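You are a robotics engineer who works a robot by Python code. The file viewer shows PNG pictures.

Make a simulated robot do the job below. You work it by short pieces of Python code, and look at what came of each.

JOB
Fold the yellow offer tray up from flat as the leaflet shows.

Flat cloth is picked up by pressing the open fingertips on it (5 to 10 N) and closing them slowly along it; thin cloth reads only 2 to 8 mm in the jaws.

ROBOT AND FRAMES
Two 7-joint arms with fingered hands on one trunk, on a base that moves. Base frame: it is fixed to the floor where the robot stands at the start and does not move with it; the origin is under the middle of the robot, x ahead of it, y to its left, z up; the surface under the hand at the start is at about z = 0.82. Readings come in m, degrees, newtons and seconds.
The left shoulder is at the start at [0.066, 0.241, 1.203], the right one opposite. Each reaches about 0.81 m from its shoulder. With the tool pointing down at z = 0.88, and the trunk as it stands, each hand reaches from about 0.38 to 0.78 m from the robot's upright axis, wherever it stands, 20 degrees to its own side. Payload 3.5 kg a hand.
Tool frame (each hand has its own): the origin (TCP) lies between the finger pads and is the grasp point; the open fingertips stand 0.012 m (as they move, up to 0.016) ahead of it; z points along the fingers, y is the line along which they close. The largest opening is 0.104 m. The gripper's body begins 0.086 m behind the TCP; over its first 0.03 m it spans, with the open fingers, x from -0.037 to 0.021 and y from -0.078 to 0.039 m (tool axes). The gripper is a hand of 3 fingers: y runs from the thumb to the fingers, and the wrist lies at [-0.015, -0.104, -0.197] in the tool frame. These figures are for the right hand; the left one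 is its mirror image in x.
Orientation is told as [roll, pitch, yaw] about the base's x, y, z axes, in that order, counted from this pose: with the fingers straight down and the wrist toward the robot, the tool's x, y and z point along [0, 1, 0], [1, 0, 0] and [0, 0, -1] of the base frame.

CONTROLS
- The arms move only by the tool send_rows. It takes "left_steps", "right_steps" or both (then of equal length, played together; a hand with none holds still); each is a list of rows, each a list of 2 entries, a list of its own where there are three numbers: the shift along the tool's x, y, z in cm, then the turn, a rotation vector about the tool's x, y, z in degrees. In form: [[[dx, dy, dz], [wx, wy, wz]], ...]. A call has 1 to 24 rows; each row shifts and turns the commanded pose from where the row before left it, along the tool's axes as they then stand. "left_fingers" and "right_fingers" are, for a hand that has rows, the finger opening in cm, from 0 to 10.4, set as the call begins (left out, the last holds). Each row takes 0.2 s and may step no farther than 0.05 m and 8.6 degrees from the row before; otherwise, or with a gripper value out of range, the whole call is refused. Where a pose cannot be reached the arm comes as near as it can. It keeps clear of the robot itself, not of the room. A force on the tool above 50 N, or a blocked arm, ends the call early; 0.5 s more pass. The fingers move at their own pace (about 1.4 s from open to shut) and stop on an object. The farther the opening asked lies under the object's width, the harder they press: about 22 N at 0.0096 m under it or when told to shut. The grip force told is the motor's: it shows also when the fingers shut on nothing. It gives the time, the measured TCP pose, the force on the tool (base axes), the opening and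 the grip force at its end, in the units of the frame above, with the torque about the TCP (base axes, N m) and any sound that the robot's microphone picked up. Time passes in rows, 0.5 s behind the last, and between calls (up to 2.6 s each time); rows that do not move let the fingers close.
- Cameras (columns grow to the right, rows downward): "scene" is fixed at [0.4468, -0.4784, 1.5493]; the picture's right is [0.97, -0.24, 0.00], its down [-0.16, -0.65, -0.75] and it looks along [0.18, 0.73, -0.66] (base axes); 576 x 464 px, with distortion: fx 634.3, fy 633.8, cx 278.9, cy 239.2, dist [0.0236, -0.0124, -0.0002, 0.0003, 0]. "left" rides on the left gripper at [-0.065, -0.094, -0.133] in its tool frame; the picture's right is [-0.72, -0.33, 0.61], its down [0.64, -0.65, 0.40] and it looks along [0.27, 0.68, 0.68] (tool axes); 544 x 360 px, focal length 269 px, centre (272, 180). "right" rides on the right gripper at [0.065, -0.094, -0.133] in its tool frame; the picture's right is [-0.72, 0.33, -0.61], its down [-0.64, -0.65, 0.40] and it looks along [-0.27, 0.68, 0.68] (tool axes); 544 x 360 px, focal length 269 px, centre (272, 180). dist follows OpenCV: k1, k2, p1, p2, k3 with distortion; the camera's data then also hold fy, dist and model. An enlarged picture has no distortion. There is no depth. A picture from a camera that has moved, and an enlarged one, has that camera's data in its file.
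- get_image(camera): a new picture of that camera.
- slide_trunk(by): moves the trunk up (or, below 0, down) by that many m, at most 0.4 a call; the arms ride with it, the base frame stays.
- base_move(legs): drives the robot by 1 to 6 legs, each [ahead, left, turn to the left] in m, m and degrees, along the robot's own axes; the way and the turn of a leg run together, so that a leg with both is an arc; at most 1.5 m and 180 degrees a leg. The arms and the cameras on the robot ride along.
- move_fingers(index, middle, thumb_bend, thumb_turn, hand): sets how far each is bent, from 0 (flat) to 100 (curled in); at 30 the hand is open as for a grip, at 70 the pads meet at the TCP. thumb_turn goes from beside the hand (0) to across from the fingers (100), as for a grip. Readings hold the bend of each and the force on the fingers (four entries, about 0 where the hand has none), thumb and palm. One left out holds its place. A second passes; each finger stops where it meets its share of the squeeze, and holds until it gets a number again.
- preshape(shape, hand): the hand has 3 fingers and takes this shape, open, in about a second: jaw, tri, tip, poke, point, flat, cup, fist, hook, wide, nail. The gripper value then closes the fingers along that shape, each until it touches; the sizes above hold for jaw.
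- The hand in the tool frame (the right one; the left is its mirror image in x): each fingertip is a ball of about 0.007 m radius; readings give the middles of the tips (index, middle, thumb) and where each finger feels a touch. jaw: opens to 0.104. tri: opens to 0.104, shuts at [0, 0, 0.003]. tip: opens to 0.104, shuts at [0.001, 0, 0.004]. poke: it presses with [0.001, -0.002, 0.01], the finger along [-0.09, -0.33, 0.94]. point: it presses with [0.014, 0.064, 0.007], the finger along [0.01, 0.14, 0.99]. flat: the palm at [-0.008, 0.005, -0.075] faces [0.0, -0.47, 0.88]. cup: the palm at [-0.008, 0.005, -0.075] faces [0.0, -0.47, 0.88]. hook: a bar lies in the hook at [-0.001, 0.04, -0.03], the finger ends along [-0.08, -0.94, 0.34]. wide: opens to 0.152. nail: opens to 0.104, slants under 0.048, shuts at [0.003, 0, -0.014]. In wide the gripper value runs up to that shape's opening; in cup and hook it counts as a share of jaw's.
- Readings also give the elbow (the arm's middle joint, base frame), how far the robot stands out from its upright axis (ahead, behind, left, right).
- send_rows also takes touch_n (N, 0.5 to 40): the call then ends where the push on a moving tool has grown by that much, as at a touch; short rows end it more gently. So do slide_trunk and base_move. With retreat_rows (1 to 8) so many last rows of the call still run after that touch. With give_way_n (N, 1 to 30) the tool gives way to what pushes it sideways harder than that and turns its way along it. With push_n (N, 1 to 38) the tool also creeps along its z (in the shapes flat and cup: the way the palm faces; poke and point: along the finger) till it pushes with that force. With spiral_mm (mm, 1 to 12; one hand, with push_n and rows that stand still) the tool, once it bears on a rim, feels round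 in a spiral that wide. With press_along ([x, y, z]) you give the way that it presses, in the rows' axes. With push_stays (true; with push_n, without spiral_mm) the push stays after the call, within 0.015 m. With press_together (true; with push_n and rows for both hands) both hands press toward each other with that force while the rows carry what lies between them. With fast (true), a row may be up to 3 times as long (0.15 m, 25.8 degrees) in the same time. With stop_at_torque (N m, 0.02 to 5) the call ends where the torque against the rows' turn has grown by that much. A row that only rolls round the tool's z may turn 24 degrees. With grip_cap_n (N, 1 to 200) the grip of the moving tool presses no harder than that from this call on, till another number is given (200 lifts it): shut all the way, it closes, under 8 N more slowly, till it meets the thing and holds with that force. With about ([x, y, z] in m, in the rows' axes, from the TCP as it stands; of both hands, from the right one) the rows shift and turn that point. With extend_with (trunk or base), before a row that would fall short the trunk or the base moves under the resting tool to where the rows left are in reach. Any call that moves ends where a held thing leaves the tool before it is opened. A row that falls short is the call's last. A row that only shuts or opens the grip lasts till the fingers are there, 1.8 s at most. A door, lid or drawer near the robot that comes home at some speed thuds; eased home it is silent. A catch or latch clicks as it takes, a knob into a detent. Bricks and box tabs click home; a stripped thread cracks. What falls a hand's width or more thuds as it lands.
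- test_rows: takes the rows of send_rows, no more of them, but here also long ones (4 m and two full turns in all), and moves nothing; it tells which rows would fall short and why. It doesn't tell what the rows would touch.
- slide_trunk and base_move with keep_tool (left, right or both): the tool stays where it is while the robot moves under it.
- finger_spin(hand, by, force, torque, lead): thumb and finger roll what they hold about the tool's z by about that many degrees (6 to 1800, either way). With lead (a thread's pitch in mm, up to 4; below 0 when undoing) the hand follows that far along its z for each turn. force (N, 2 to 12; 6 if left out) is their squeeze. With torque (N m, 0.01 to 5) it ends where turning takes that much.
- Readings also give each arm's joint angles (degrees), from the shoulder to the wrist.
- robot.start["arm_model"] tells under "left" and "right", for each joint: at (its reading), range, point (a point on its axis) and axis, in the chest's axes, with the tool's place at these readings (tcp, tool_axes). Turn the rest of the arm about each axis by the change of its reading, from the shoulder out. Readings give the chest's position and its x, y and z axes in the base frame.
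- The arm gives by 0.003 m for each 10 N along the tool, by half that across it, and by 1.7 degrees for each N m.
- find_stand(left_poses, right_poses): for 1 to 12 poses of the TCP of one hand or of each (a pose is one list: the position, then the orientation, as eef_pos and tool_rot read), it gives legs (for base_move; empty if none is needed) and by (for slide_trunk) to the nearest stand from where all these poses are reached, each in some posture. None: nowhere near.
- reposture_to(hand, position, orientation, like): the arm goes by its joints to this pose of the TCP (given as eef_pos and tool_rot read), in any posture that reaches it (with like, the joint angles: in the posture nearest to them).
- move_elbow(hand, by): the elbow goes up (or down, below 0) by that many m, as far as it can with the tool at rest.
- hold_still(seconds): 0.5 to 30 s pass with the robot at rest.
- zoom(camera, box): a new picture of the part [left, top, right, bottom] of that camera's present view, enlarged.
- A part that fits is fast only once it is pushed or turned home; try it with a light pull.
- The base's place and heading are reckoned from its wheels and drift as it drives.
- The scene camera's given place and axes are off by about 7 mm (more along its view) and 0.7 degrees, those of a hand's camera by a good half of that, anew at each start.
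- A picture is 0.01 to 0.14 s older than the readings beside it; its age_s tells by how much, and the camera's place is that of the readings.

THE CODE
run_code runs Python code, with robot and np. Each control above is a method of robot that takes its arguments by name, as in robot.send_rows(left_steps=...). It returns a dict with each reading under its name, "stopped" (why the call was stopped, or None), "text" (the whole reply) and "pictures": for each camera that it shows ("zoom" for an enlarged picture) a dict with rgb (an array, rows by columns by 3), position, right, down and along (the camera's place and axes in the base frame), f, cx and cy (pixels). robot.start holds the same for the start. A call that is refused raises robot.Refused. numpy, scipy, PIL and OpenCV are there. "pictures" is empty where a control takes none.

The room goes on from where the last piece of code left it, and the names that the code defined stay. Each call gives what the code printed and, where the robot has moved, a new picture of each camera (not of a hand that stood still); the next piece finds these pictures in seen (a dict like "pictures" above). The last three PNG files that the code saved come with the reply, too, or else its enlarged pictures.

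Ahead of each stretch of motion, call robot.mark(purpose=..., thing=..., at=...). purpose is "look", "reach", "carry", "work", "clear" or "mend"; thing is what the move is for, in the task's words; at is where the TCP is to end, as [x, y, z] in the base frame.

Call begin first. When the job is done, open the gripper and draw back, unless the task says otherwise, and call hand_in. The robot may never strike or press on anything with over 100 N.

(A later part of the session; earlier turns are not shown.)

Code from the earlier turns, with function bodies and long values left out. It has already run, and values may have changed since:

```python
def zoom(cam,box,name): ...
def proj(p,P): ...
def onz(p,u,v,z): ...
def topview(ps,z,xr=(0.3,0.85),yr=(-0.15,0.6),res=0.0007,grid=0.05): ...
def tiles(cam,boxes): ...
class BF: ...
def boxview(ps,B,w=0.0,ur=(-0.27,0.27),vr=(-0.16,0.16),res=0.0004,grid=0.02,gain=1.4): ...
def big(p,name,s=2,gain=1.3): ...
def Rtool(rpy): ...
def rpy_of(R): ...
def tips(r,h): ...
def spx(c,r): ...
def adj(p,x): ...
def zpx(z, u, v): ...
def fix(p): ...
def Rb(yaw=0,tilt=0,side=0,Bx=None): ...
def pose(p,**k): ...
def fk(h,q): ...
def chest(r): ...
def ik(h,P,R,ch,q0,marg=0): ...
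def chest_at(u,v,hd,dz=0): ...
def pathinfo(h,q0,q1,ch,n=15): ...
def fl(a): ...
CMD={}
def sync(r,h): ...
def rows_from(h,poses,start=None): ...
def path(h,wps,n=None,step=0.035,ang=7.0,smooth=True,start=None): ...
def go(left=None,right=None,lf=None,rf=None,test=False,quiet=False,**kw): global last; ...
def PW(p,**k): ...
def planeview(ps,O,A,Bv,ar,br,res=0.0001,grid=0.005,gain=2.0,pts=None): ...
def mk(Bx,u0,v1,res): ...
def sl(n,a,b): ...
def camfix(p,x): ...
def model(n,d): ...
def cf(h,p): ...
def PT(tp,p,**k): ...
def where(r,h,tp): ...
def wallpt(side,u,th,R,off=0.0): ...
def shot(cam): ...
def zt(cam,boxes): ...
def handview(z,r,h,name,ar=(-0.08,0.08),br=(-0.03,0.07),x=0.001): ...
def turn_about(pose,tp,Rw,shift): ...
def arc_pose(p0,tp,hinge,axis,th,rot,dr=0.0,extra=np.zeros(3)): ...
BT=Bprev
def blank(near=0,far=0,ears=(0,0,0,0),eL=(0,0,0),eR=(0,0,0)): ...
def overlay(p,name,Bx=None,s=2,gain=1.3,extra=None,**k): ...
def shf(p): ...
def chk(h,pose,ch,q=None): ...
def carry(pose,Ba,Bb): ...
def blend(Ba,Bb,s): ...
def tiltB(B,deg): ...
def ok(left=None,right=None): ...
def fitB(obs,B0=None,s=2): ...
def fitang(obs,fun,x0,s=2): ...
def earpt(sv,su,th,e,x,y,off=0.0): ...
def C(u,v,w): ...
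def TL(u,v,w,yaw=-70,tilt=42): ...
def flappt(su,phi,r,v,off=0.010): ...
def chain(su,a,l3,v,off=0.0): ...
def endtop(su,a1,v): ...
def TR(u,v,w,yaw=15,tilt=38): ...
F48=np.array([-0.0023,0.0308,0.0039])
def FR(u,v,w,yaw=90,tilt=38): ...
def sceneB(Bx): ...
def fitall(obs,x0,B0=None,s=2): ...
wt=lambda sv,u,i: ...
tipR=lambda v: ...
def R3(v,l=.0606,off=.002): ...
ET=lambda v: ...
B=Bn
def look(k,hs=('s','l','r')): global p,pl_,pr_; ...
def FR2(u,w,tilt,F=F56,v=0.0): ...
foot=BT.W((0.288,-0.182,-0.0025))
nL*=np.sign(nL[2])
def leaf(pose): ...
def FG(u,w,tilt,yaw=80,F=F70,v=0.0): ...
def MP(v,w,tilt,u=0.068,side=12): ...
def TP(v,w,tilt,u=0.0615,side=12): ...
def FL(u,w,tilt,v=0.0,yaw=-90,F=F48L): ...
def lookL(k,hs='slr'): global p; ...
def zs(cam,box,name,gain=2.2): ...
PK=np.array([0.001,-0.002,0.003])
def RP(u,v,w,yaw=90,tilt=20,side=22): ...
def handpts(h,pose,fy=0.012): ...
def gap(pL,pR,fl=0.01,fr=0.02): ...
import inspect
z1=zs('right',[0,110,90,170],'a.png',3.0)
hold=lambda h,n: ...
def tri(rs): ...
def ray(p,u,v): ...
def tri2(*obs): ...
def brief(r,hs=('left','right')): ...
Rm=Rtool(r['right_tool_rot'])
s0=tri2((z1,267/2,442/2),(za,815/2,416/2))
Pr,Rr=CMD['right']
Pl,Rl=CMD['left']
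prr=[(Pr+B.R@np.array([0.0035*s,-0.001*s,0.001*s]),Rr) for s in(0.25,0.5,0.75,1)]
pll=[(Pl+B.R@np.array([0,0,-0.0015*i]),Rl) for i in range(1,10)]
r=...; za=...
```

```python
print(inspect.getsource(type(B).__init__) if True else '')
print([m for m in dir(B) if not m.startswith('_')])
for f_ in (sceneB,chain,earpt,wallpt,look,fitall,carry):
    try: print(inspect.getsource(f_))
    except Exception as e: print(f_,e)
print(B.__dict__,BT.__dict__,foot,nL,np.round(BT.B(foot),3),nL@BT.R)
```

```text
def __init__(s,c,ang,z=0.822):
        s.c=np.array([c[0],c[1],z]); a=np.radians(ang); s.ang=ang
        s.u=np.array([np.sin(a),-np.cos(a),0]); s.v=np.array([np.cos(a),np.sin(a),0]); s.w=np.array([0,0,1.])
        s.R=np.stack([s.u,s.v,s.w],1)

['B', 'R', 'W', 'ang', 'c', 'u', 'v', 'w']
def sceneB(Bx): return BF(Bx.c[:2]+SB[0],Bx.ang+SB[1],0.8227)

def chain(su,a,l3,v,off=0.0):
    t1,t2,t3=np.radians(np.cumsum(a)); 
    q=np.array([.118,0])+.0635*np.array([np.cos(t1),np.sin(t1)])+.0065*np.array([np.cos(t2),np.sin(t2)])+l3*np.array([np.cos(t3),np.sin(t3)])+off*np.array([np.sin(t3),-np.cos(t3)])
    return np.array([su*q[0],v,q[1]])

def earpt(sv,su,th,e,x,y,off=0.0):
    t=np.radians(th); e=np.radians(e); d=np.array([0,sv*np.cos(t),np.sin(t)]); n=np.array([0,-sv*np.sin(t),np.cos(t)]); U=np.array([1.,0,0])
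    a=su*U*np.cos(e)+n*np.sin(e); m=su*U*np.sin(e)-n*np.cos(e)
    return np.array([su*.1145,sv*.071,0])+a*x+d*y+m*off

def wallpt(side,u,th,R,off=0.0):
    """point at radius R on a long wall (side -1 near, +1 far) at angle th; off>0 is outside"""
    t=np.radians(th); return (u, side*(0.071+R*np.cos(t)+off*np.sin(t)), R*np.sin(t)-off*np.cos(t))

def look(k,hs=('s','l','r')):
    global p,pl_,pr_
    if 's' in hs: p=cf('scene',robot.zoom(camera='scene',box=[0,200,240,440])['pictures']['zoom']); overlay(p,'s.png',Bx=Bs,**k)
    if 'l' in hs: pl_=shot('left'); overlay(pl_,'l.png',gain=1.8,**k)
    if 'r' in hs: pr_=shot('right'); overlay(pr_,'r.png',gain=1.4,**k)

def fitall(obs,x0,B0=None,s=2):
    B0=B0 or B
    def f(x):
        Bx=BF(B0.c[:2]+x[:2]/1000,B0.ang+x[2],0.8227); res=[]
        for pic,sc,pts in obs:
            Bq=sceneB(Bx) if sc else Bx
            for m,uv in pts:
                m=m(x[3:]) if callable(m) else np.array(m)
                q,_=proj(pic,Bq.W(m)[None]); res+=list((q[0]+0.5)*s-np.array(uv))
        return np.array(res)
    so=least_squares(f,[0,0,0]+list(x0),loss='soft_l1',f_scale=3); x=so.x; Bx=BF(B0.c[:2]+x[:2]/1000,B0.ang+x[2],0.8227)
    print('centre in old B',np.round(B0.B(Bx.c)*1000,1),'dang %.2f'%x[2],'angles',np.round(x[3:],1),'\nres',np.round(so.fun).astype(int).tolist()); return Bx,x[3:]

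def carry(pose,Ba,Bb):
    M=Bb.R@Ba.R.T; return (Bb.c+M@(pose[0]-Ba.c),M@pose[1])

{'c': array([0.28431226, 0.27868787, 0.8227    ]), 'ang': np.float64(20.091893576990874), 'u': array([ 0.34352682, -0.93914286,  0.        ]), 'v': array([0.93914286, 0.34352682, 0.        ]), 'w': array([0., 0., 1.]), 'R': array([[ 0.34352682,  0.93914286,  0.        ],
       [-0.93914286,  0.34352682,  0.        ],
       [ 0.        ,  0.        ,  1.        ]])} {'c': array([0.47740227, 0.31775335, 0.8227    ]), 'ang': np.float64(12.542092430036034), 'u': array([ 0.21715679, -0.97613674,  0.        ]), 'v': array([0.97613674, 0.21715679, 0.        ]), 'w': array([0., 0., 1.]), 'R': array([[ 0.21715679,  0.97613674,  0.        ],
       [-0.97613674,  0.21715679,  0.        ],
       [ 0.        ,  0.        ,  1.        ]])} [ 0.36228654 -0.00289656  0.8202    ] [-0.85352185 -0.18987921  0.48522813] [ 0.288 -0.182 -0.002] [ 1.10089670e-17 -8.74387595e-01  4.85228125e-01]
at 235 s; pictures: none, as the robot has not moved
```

```python
PKL=PK*np.array([-1,1,1])
def LP(u,v,w,yaw=-70,tilt=25,side=-18): return PT(PKL,(u,v,w),yaw=yaw,tilt=tilt,side=side)
Pr,Rr=CMD['right']; Pl,Rl=CMD['left']
ra=(Pr+B.R@np.array([0.002,0,0.028]),Rr)
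rb=PW((-0.05,0.045,0.125),yaw=71,tilt=25,side=13)
rc=PW((0.09,0.0,0.175),yaw=76,tilt=28)
prr=path('right',[ra,rb,rc],n=12)
la=(Pl+B.R@np.array([0,0,0.005]),Rl)
lb=PW((-0.1155,0.001,0.088),yaw=-90,tilt=4)
lc=PW((-0.045,0.012,0.10),yaw=-74,tilt=8)
pll=[(Pl+B.R@np.array([0,0,0.002]),Rl),la]+path('left',[lb],n=4,start=la)+path('left',[PW((-0.10,0.003,0.101),yaw=-87,tilt=5),lc],n=6,start=lb)
print([gap(a,b,0.025,0.004) for a,b in zip(pll,prr)],leaf(rc))
print([np.round(B.B(q[0])*1000).tolist() for q in prr])
if ok(pll,prr):
    robot.mark(purpose='reach',thing='right end flap of the yellow offer tray (left hand: its floor, to hold it)',at=[float(x) for x in FR(0.185,0,0.095,78,38)[0]])
    r=go(pll,prr,lf=3.5,grip_cap_n=200); sync(r,'left')
    zs('scene',[0,190,170,380],'a.png',1.8); zs('left',[0,0,544,360],'b.png',1.8); zs('right',[0,0,544,360],'c.png',1.8)
```

```text
[17, 10, 9, 12, 18, 20, 22, 29, 39, 48, 58, 70] (array([ 0.272, -0.03 ,  0.3  ]), 0.155)
[[-107.0, 56.0, 77.0], [-101.0, 55.0, 93.0], [-84.0, 53.0, 107.0], [-63.0, 48.0, 118.0], [-44.0, 43.0, 128.0], [-27.0, 38.0, 137.0], [-8.0, 33.0, 145.0], [10.0, 27.0, 153.0], [30.0, 21.0, 160.0], [49.0, 14.0, 166.0], [69.0, 7.0, 171.0], [90.0, -0.0, 175.0]]
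t 237.5 stopped: None
left tcp [-45.7  13.2  90.8] rot [-0.6, -7.3, -54.0] F(box) [-0.2 -0.2 -0.3] w 0.0359 g 0.0 jaw ff [0.0, 0.0, 0.0, 0.1, 0.0, 0.1]
   tips [[-20.2, 13.8, 89.5], [-25.9, 29.9, 88.5], [-69.4, 5.8, 84.9]] q [29.0, 31.0, -22.0, 118.0, 61.0, -81.0, -21.0] elb [-0.35 -0.18  0.15]
right tcp [ 89.3  -1.3 174.7] rot [-0.2, -28.1, 95.9] F(box) [-0.1 -0.2 -0.4] w 0.0 g 0.0 poke ff [0.0, 0.0, 0.0, 0.0, 0.0, 0.0]
   tips [[87.2, -3.5, 172.3], [117.0, 0.5, 214.1], [109.3, -12.3, 209.6]] q [92.0, 41.0, -99.0, 102.0, -39.0, 28.0, 115.0] elb [ 0.46 -0.23  0.35]
   | stops so far: 1
at 237 s; pictures: scene, right, left, a.png, b.png, c.png
```

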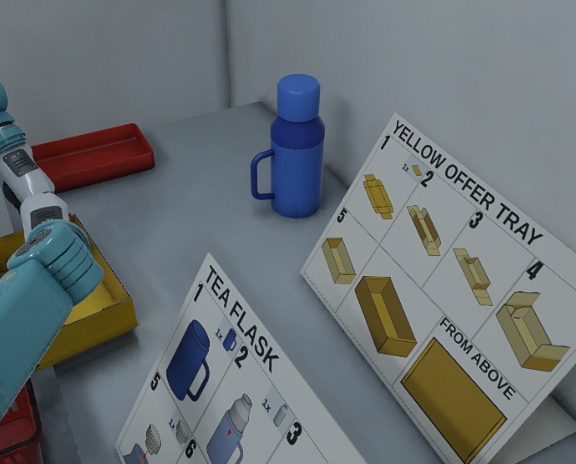

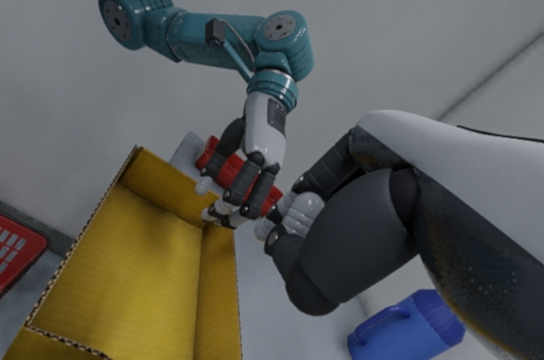

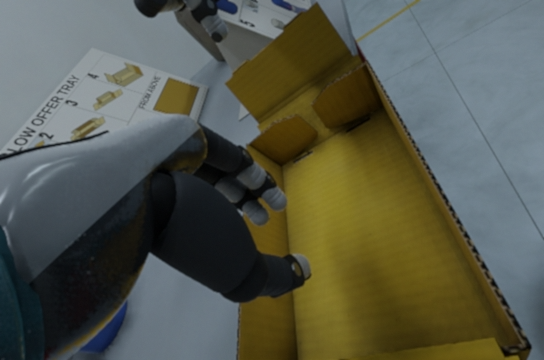

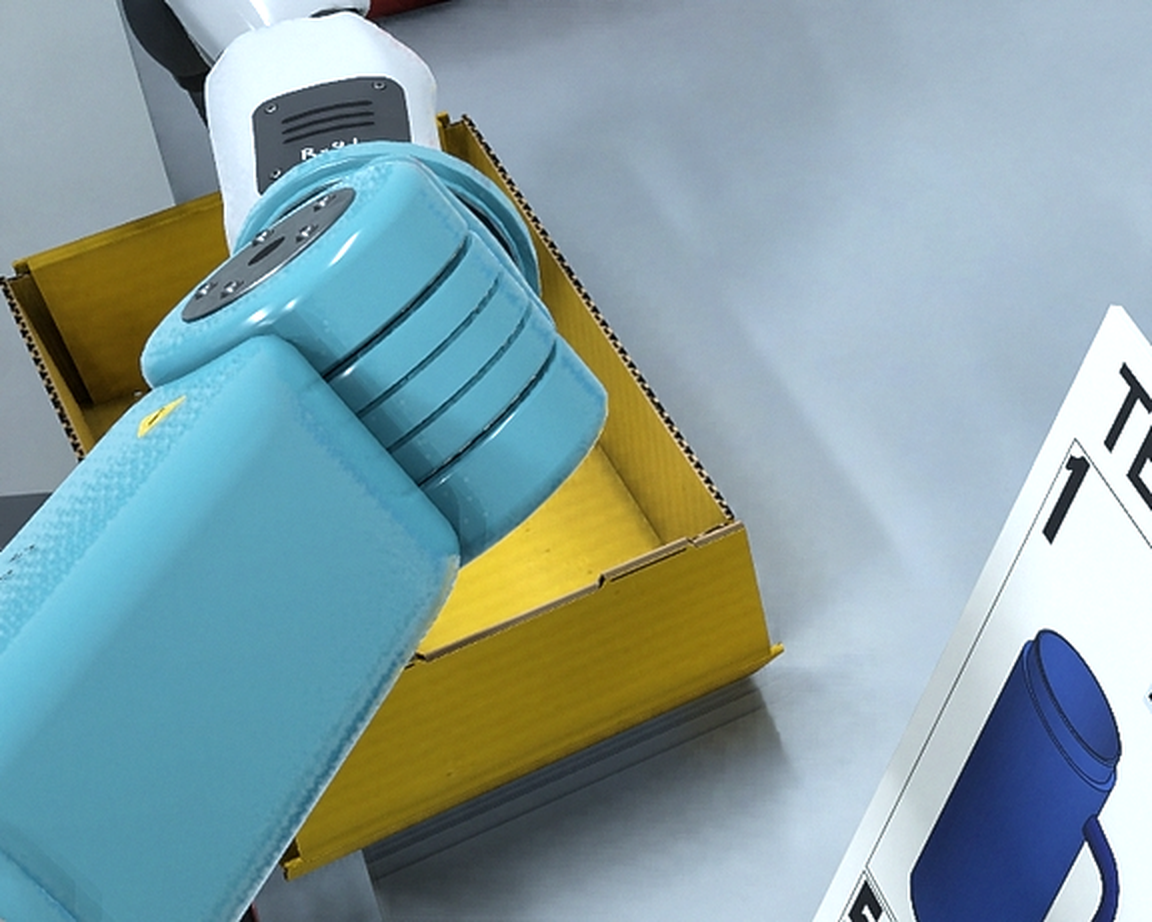

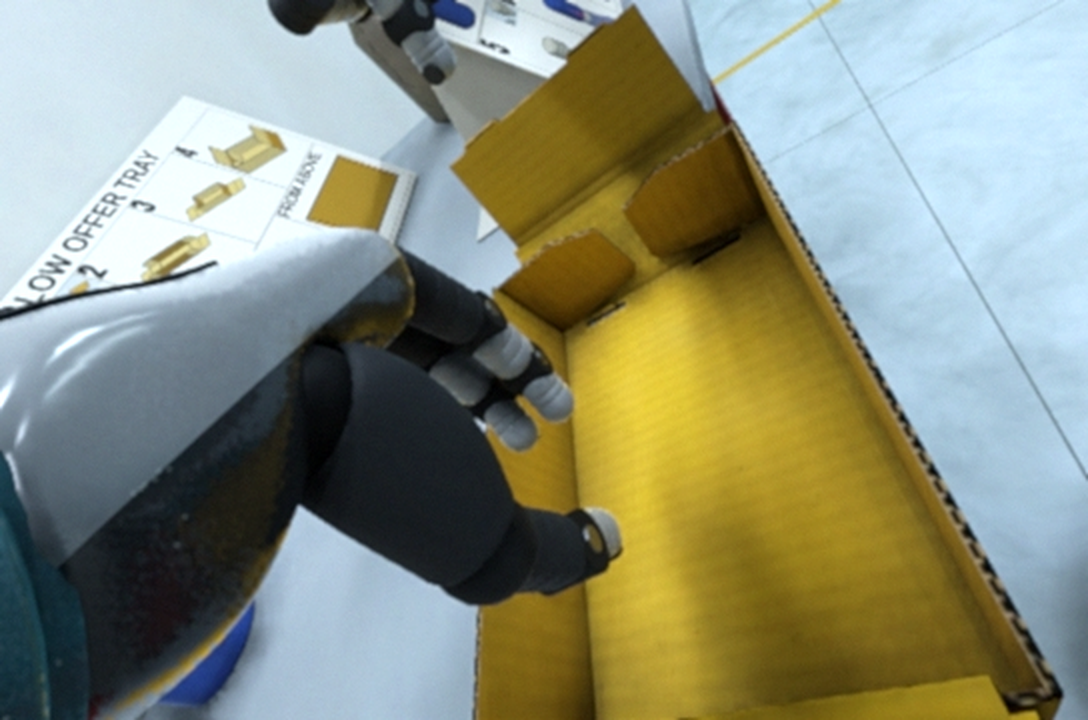

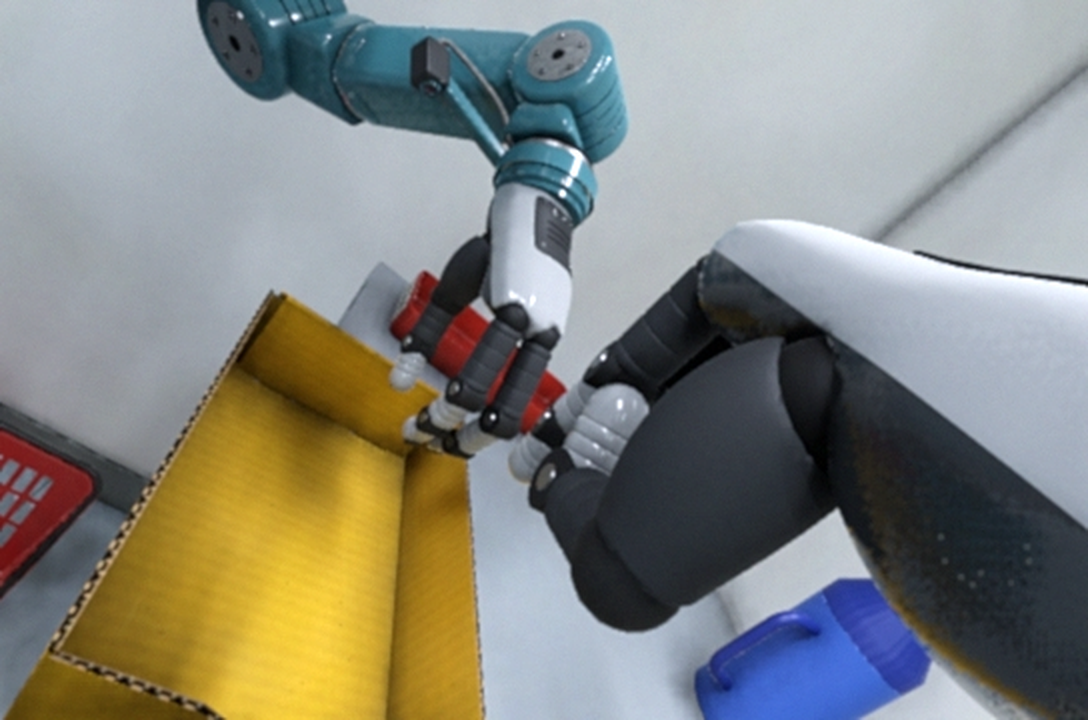

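```python
zl=zs('left',[0,0,544,360],'b.png',1.8); zr=zs('right',[0,0,544,360],'c.png',1.8); zsn=zs('scene',[0,190,170,380],'a.png',1.8)
# x: near, far, a1,a2,a3
obs=[(zl,0,[((0.1133,0.0698,0),(563,331)),(lambda x:np.array(wallpt(1,0.1145,x[1],0.063)),(497,290)),(lambda x:np.array(wallpt(-1,0.1145,x[0],0.063)),(735,123)),
  (lambda x:np.array(wallpt(-1,-0.1145,x[0],0.063)),(1058,698)),(lambda x:chain(1,x[2:5],0.0606,0.067),(452,167)),(lambda x:chain(1,x[2:5],0.0606,-0.067),(636,6)),((0.1117,0.0525,0),(588,322)),((0.1117,0.023,0),(622,305)),((0.1117,-0.023,0),(693,262)),((0.1117,-0.0525,0),(740,234))]),
 (zr,0,[(lambda x:np.array(wallpt(-1,-0.1145,x[0],0.063)),(273,293)),(lambda x:np.array(wallpt(-1,0.1145,x[0],0.063)),(52,650))]),
 (zsn,1,[(lambda x:np.array(wallpt(1,-0.1145,x[1],0.063)),(466,118)),(lambda x:np.array(wallpt(-1,-0.1145,x[0],0.063)),(3,281)),(lambda x:chain(1,x[2:5],0.0606,0.067),(742,523)),(lambda x:chain(1,[x[2],0,0],-0.0065,0.072),(782,648)),(lambda x:chain(1,[x[2],0,0],-0.0065,-0.072),(287,876))])]
Bn,ang_=fitall(obs,[83,84,49,32,3])
k=dict(near=ang_[0],far=ang_[1],ears=(90,88,90,88),eL=(90,90,90),eR=tuple(ang_[2:5]))
overlay(zl,'b.png',gain=1.8,Bx=Bn,**k); overlay(zr,'c.png',gain=1.8,Bx=Bn,**k); overlay(zsn,'a.png',gain=1.8,Bx=sceneB(Bn),**k)
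```

```text
centre in old B [-2.2 -1.8  0. ] dang -0.71 angles [ 83.9  85.1  49.9 -14.5  52.1] 
res [5, 4, -2, -5, 0, -6, 1, -16, -2, 4, 5, -3, 1, 2, 6, -3, 2, 1, 2, 1, 2, -4, 0, -2, 0, -3, 2, -7, 3, 0, -1, 3, 4, -9]
at 237 s; pictures: b.png, c.png, a.png
```

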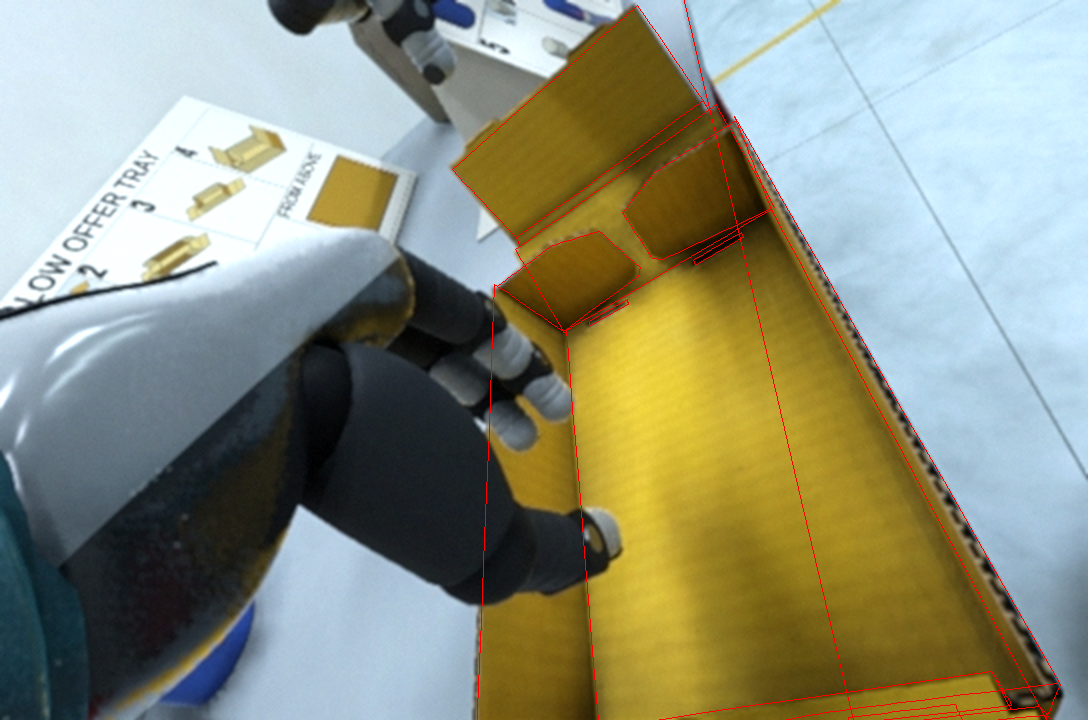

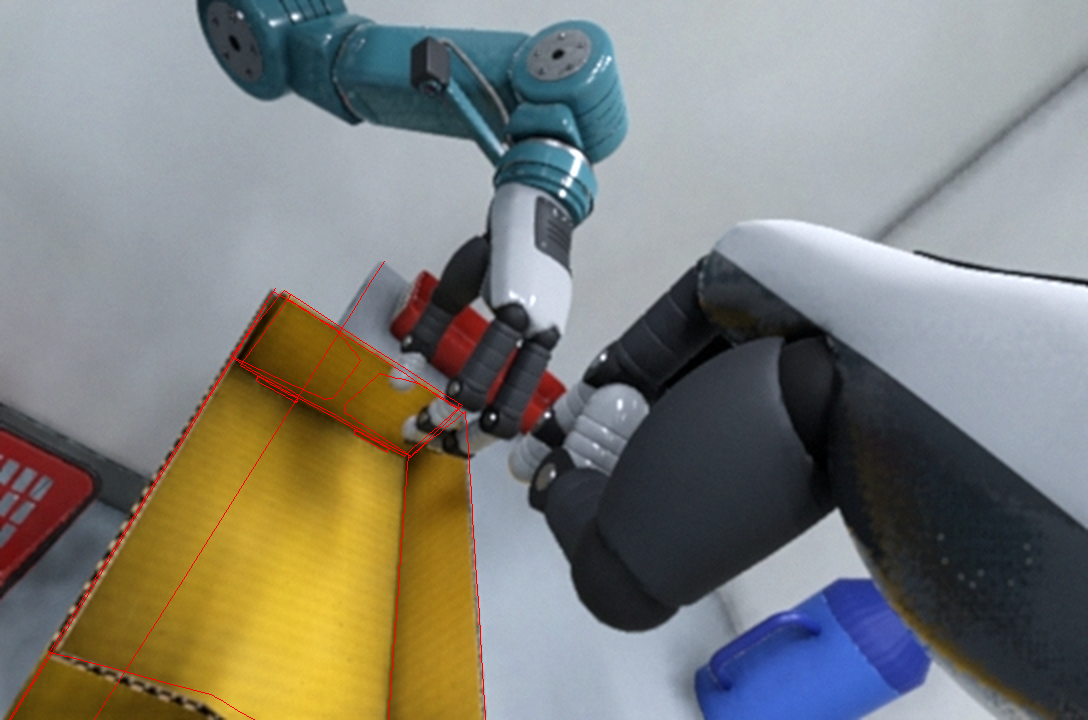

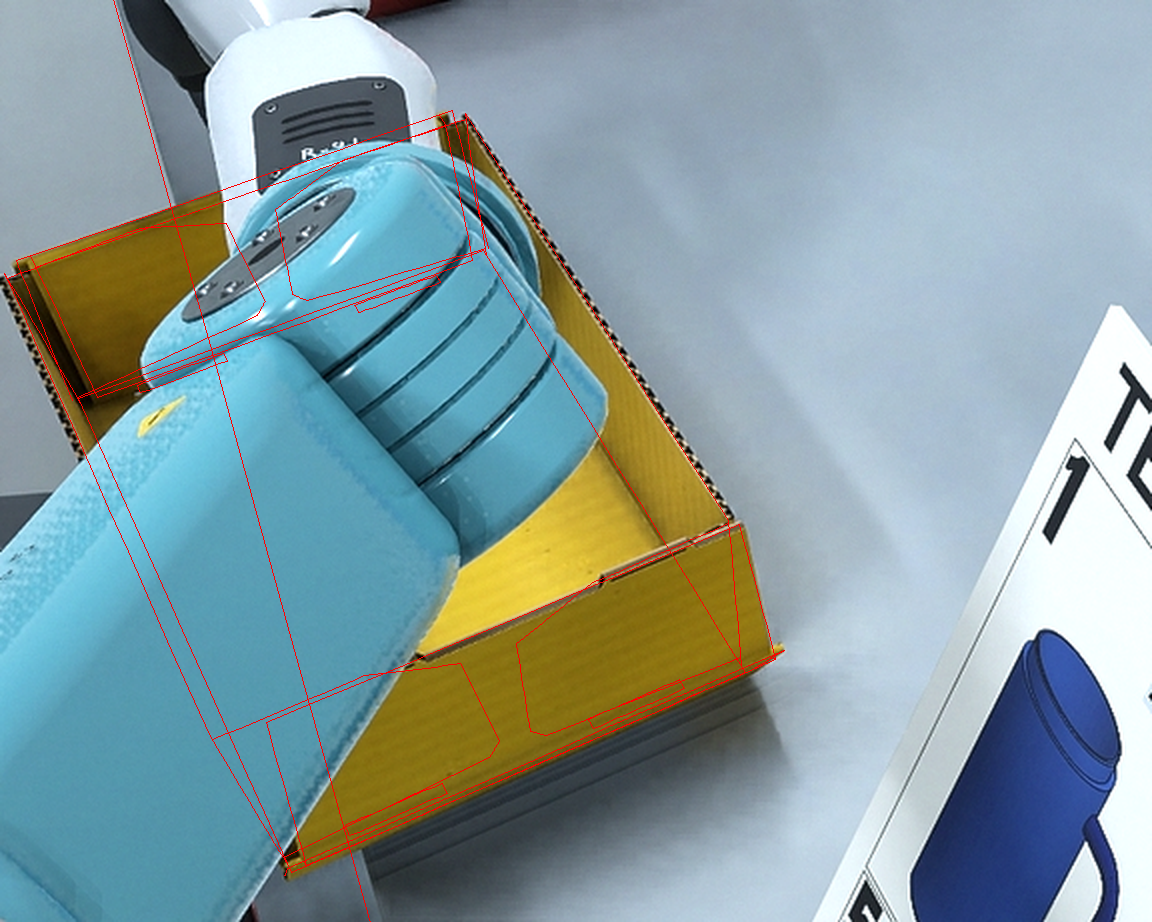

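```python
B=Bn; Bs=sceneB(B)
lt=LP(-0.028,0.012,-0.007,yaw=-74,tilt=8,side=0); lh=LP(-0.028,0.012,0.012,yaw=-74,tilt=8,side=0)
rh=FR(0.186,0,0.138,78,37); rs_=FR(0.183,0,0.095,78,38)
pll=path('left',[lh],n=6)+path('left',[lt],n=5,start=lh)
prr=path('right',[FR(0.15,0,0.162,77,33),rh,rs_],n=11)
print(leaf(rh),leaf(rs_),[np.round(B.B(q[0]+q[1]@F48)*1000).tolist() for q in prr])
roll=[(0.160,0.102,38,79),(0.140,0.108,38,80),(0.122,0.110,37,82),(0.102,0.109,34,85),(0.086,0.101,29,88),(0.075,0.089,23,90),(0.0695,0.0745,17,90),(0.0675,0.062,14,90),(0.0685,0.051,17,90)]
print([gap(lt,FR(u,0,w,y,t),0.004,0.031) for u,w,t,y in roll],[leaf(FR(u,0,w,y,t))[1] for u,w,t,y in roll])
if ok(pll,prr):
    robot.preshape(shape='poke',hand='left'); robot.preshape(shape='jaw',hand='right')
    r=go(pll,prr,rf=4.8)
    zs('scene',[0,220,200,420],'a.png',1.8); zs('left',[0,0,544,360],'b.png',1.8); zs('right',[0,0,544,360],'c.png',1.8)
```

```text
(array([ 0.412, -0.035,  0.217]), 0.109) (array([ 0.411, -0.035,  0.17 ]), 0.087) [[81.0, 9.0, 184.0], [97.0, 6.0, 181.0], [113.0, 4.0, 176.0], [128.0, 2.0, 171.0], [142.0, 1.0, 165.0], [157.0, -0.0, 159.0], [174.0, -0.0, 151.0], [185.0, 0.0, 141.0], [186.0, -0.0, 129.0], [185.0, -0.0, 113.0], [183.0, -0.0, 95.0]]
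[141, 123, 107, 86, 67, 51, 40, 32, 33] [0.089, 0.09, 0.088, 0.085, 0.083, 0.084, 0.089, 0.088, 0.077]
t 243.5 stopped: None
left tcp [-24.9  15.2   9.5] rot [0.2, -9.0, -54.8] F(box) [ 0.3 -1.8 26.1] w 0.0002 g 0.1 poke ff [26.4, 0.0, 0.0, 0.1, 0.0, 0.0]
   tips [[-25.9, 11.8, 6.4], [-38.1, 20.4, 55.3], [-31.9, 6.7, 49.8]] q [22.0, 27.0, -25.0, 108.0, 56.0, -68.0, -32.0] elb [-0.33 -0.22  0.12]
right tcp [209.   -7.8  79.2] rot [0.2, -38.2, 97.3] F(box) [ 1.  -0.2 -0.3] w 0.0482 g 0.1 jaw ff [0.0, 0.1, 0.0, 0.0, 0.0, 0.1]
   tips [[181.4, -8.4, 94.7], [185.4, 8.4, 95.2], [232.0, -13.0, 57.3]] q [66.0, 49.0, -83.0, 82.0, -23.0, 53.0, 77.0] elb [ 0.49 -0.28  0.27]
   | left_touch: [[-0.0049, 0.0016, 0.0098], -, -]
   | stops so far: 1
at 244 s; pictures: scene, right, left, a.png, b.png, c.png
```

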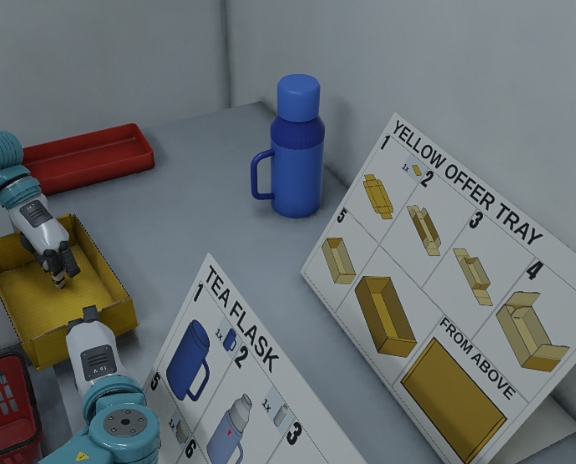

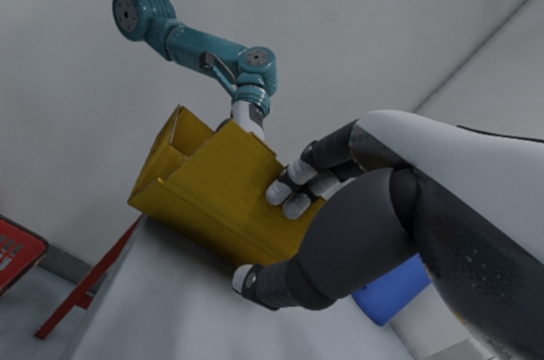

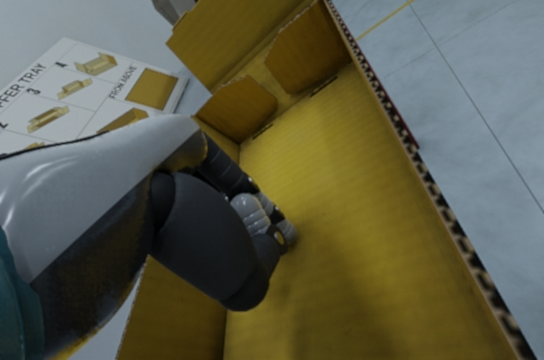

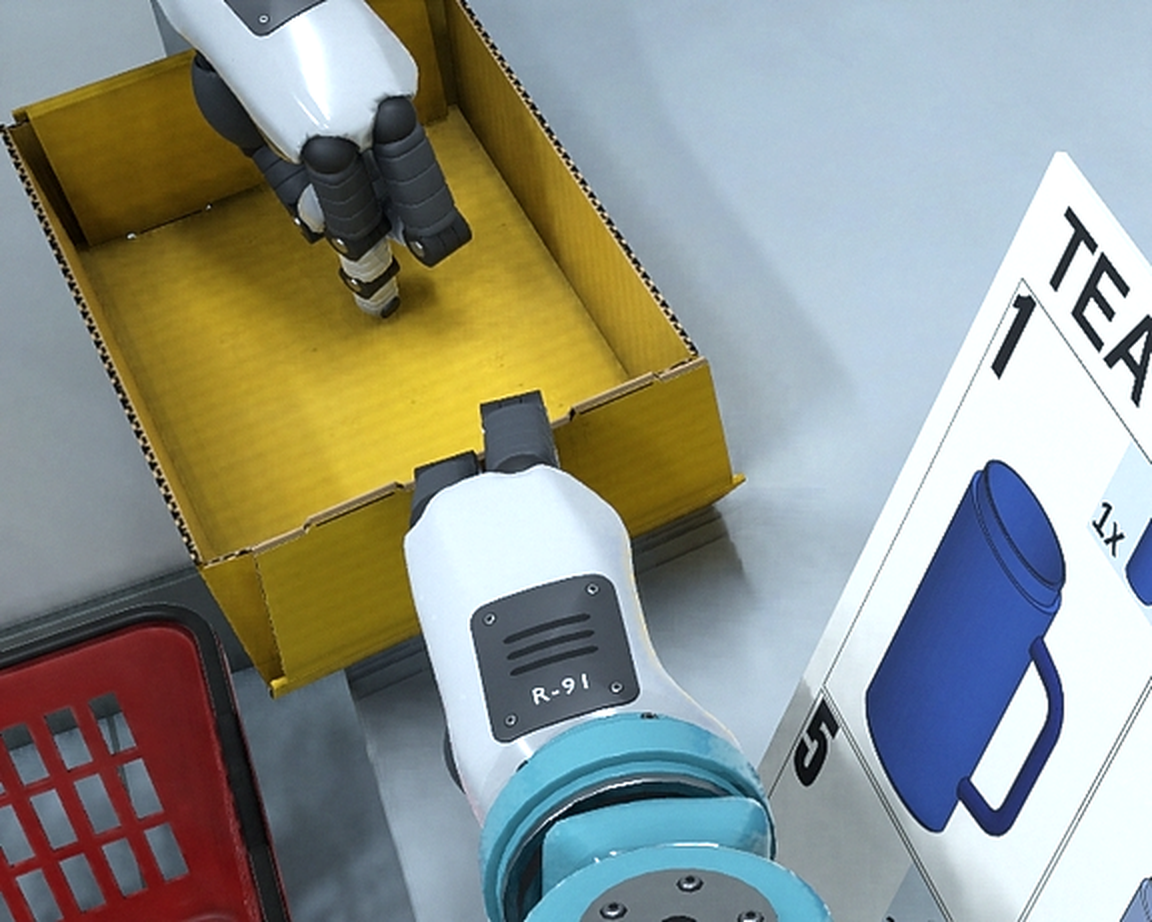

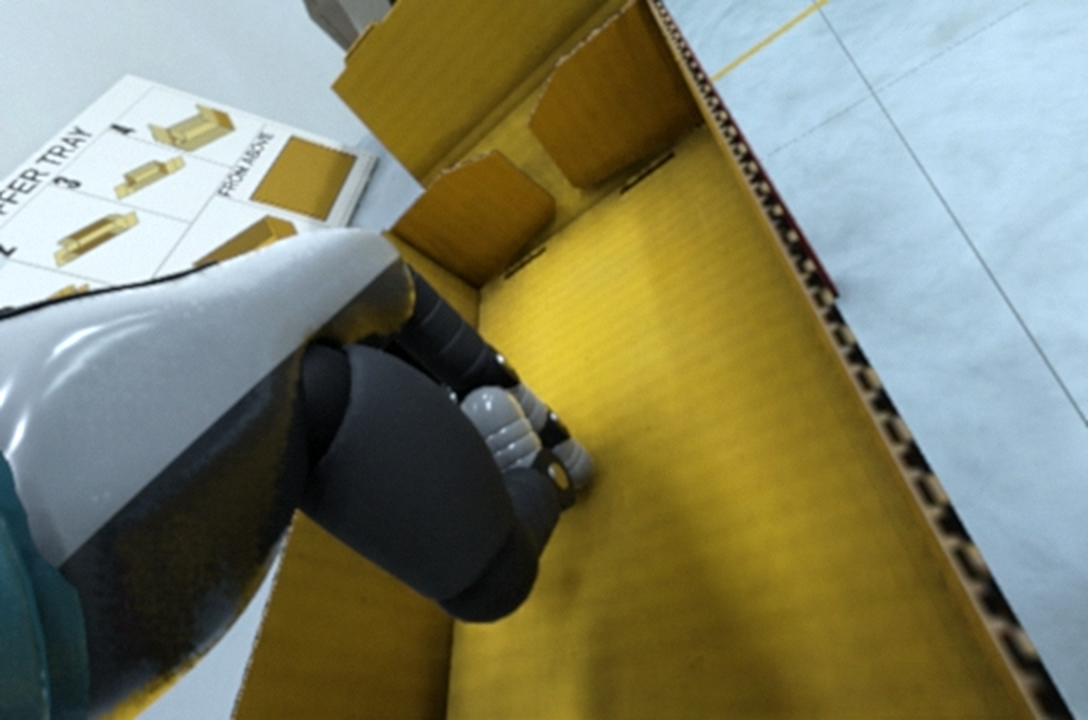

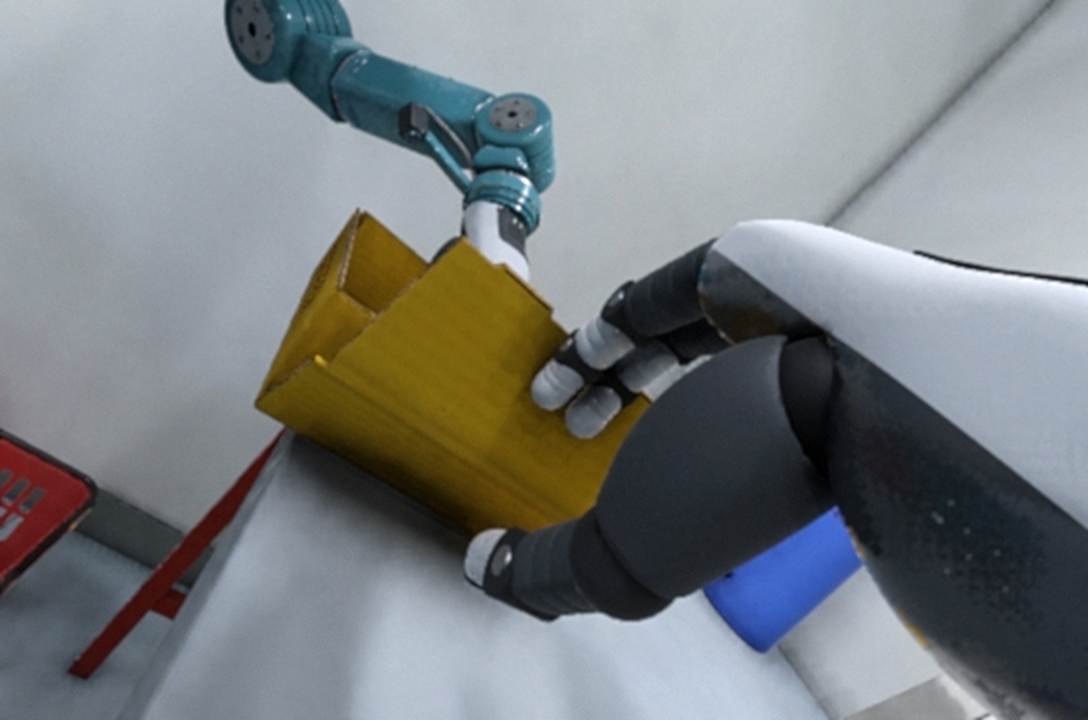

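```python
wps=[FR(0.172,0,0.098,78.5,38)]+[FR(u,0,w,y,t) for u,w,t,y in roll[:5]]
prr=path('right',wps,step=0.011,ang=3.0)
print(len(prr))
if ok(right=prr):
    robot.mark(purpose='work',thing='right inner wall of the yellow offer tray (roll it over the ears)',at=[float(x) for x in B.W((0.1148,0,0.038))])
    r=go(right=prr,touch_n=9)
    zs('scene',[0,220,200,420],'a.png',1.8); zs('left',[130,0,400,180],'b.png',2.0); zs('right',[0,0,544,360],'c.png',1.8)
```

```text
10
t 248.6 stopped: None
left tcp [-24.5  14.6   9.8] rot [0.1, -8.9, -54.8] F(box) [-0.6 -3.4 25.4] w 0.0002 g 0.0 poke ff [25.3, 0.0, 0.0, 0.0, 0.1, 0.0]
   tips [[-25.5, 11.1, 6.8], [-37.6, 19.8, 55.6], [-32.5, 5.7, 49.6]] q [22.0, 28.0, -25.0, 108.0, 56.0, -68.0, -32.0] elb [-0.33 -0.22  0.12]
right tcp [114.4  -4.5  91.5] rot [-0.2, -29.5, 107.3] F(box) [1.2 0.7 1.1] w 0.0484 g 0.1 jaw ff [1.4, 0.0, 0.0, 0.0, 0.1, 0.1]
   tips [[85.3, -9.8, 102.8], [86.3, 7.4, 103.4], [141.0, -5.8, 73.4]] q [77.0, 36.0, -92.0, 84.0, -33.0, 47.0, 91.0] elb [ 0.45 -0.22  0.29]
   | left_touch: [[-0.006, 0.0016, 0.0103], -, -]
   | right_touch: [[0.0097, 0.0328, 0.0119], -, -]
   | stops so far: 1
at 249 s; pictures: scene, right, a.png, b.png, c.png
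```

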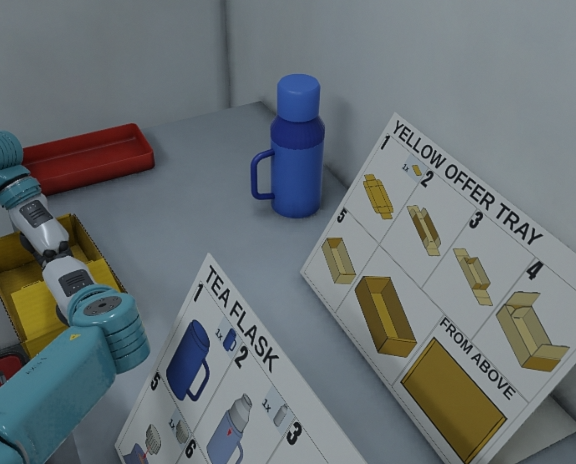

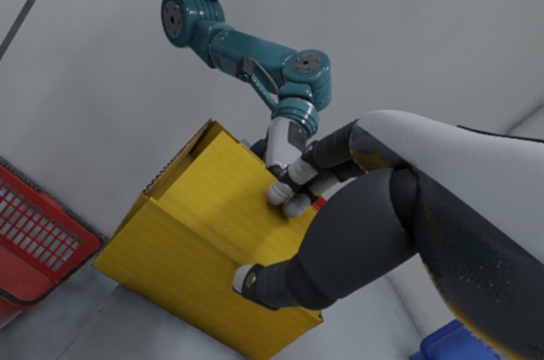

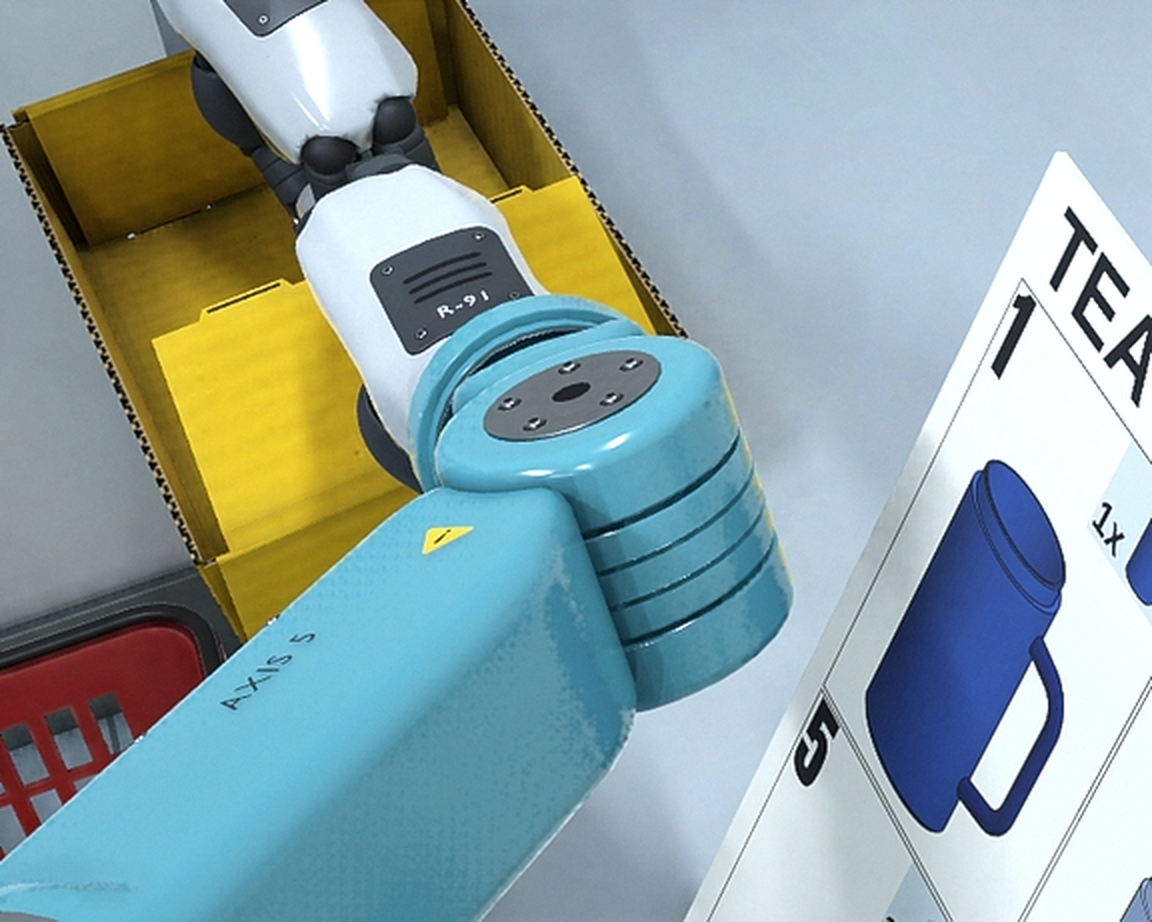

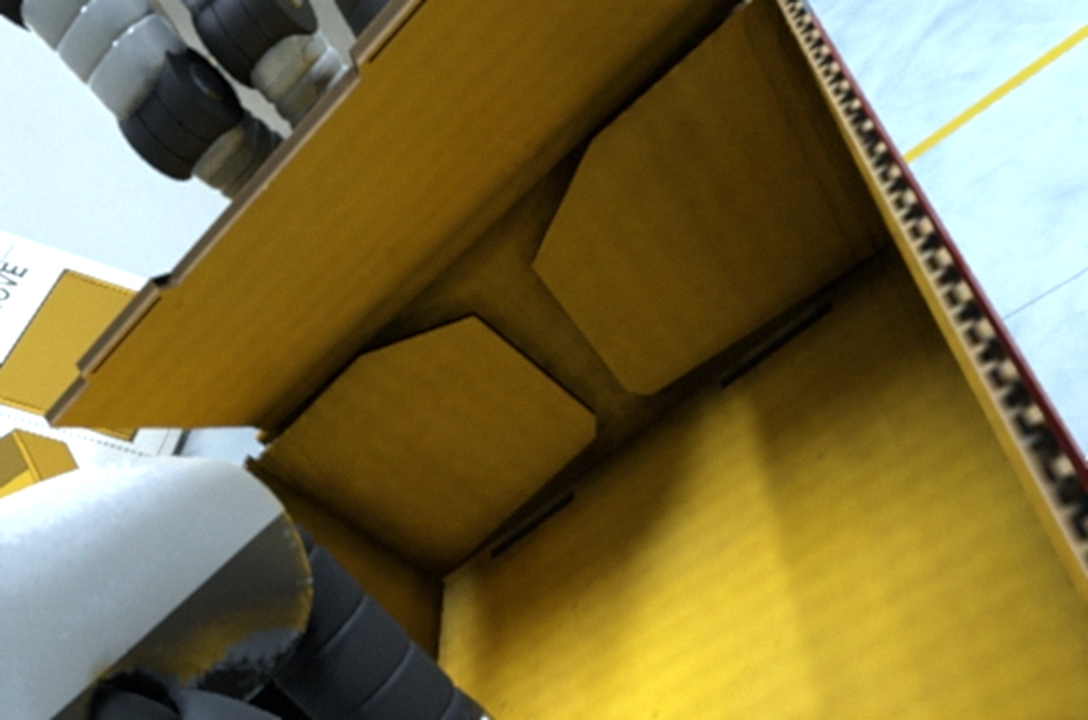

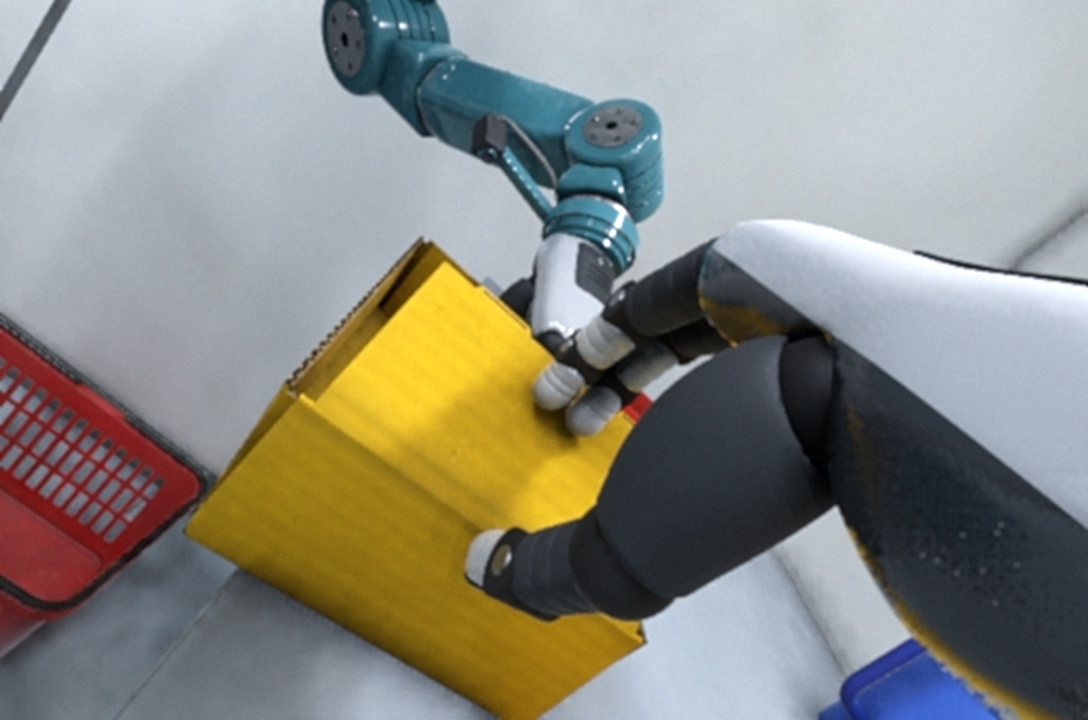

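```python
wps=[FR(u,0,w,y,t) for u,w,t,y in roll[5:]]+[PW((0.1055,-0.002,0.039),yaw=90,tilt=11)]
prr=path('right',wps,step=0.009,ang=3.0)
print(len(prr),[leaf(q) for q in prr[-1:]])
if ok(right=prr):
    r=go(right=prr,touch_n=10)
    zs('scene',[0,220,200,420],'a.png',1.8); zs('left',[130,0,400,180],'b.png',2.0); zs('right',[0,0,544,360],'c.png',1.8)
```

```text
9 [(array([0.245, 0.013, 0.213]), 0.082)]
t 251.4 stopped: None
left tcp [-26.9  13.9  10.3] rot [0.1, -8.9, -54.8] F(box) [-4.4 -4.6 27.7] w 0.0002 g 0.1 poke ff [27.7, 0.0, 0.1, 0.1, 0.0, 0.1]
   tips [[-25.8, 12.2, 7.7], [-40.0, 19.2, 56.1], [-34.1, 5.6, 50.6]] q [22.0, 28.0, -25.0, 109.0, 56.0, -69.0, -32.0] elb [-0.33 -0.22  0.12]
right tcp [103.1  -1.4  40.1] rot [-0.3, -11.5, 109.5] F(box) [-1.3  0.6  2.4] w 0.0489 g 0.1 jaw ff [1.3, 1.3, 0.0, 0.0, 0.1, 0.0]
   tips [[71.0, -7.3, 42.8], [69.4, 9.5, 43.1], [134.0, -1.6, 31.2]] q [86.0, 28.0, -106.0, 83.0, -46.0, 41.0, 105.0] elb [ 0.41 -0.18  0.32]
   | left_touch: [[-0.006, 0.0031, 0.0113], -, -]
   | right_touch: [[0.0064, 0.0269, 0.0086], [-0.0121, 0.0297, 0.0109], -]
   | stops so far: 1
at 252 s; pictures: scene, right, a.png, b.png, c.png
```

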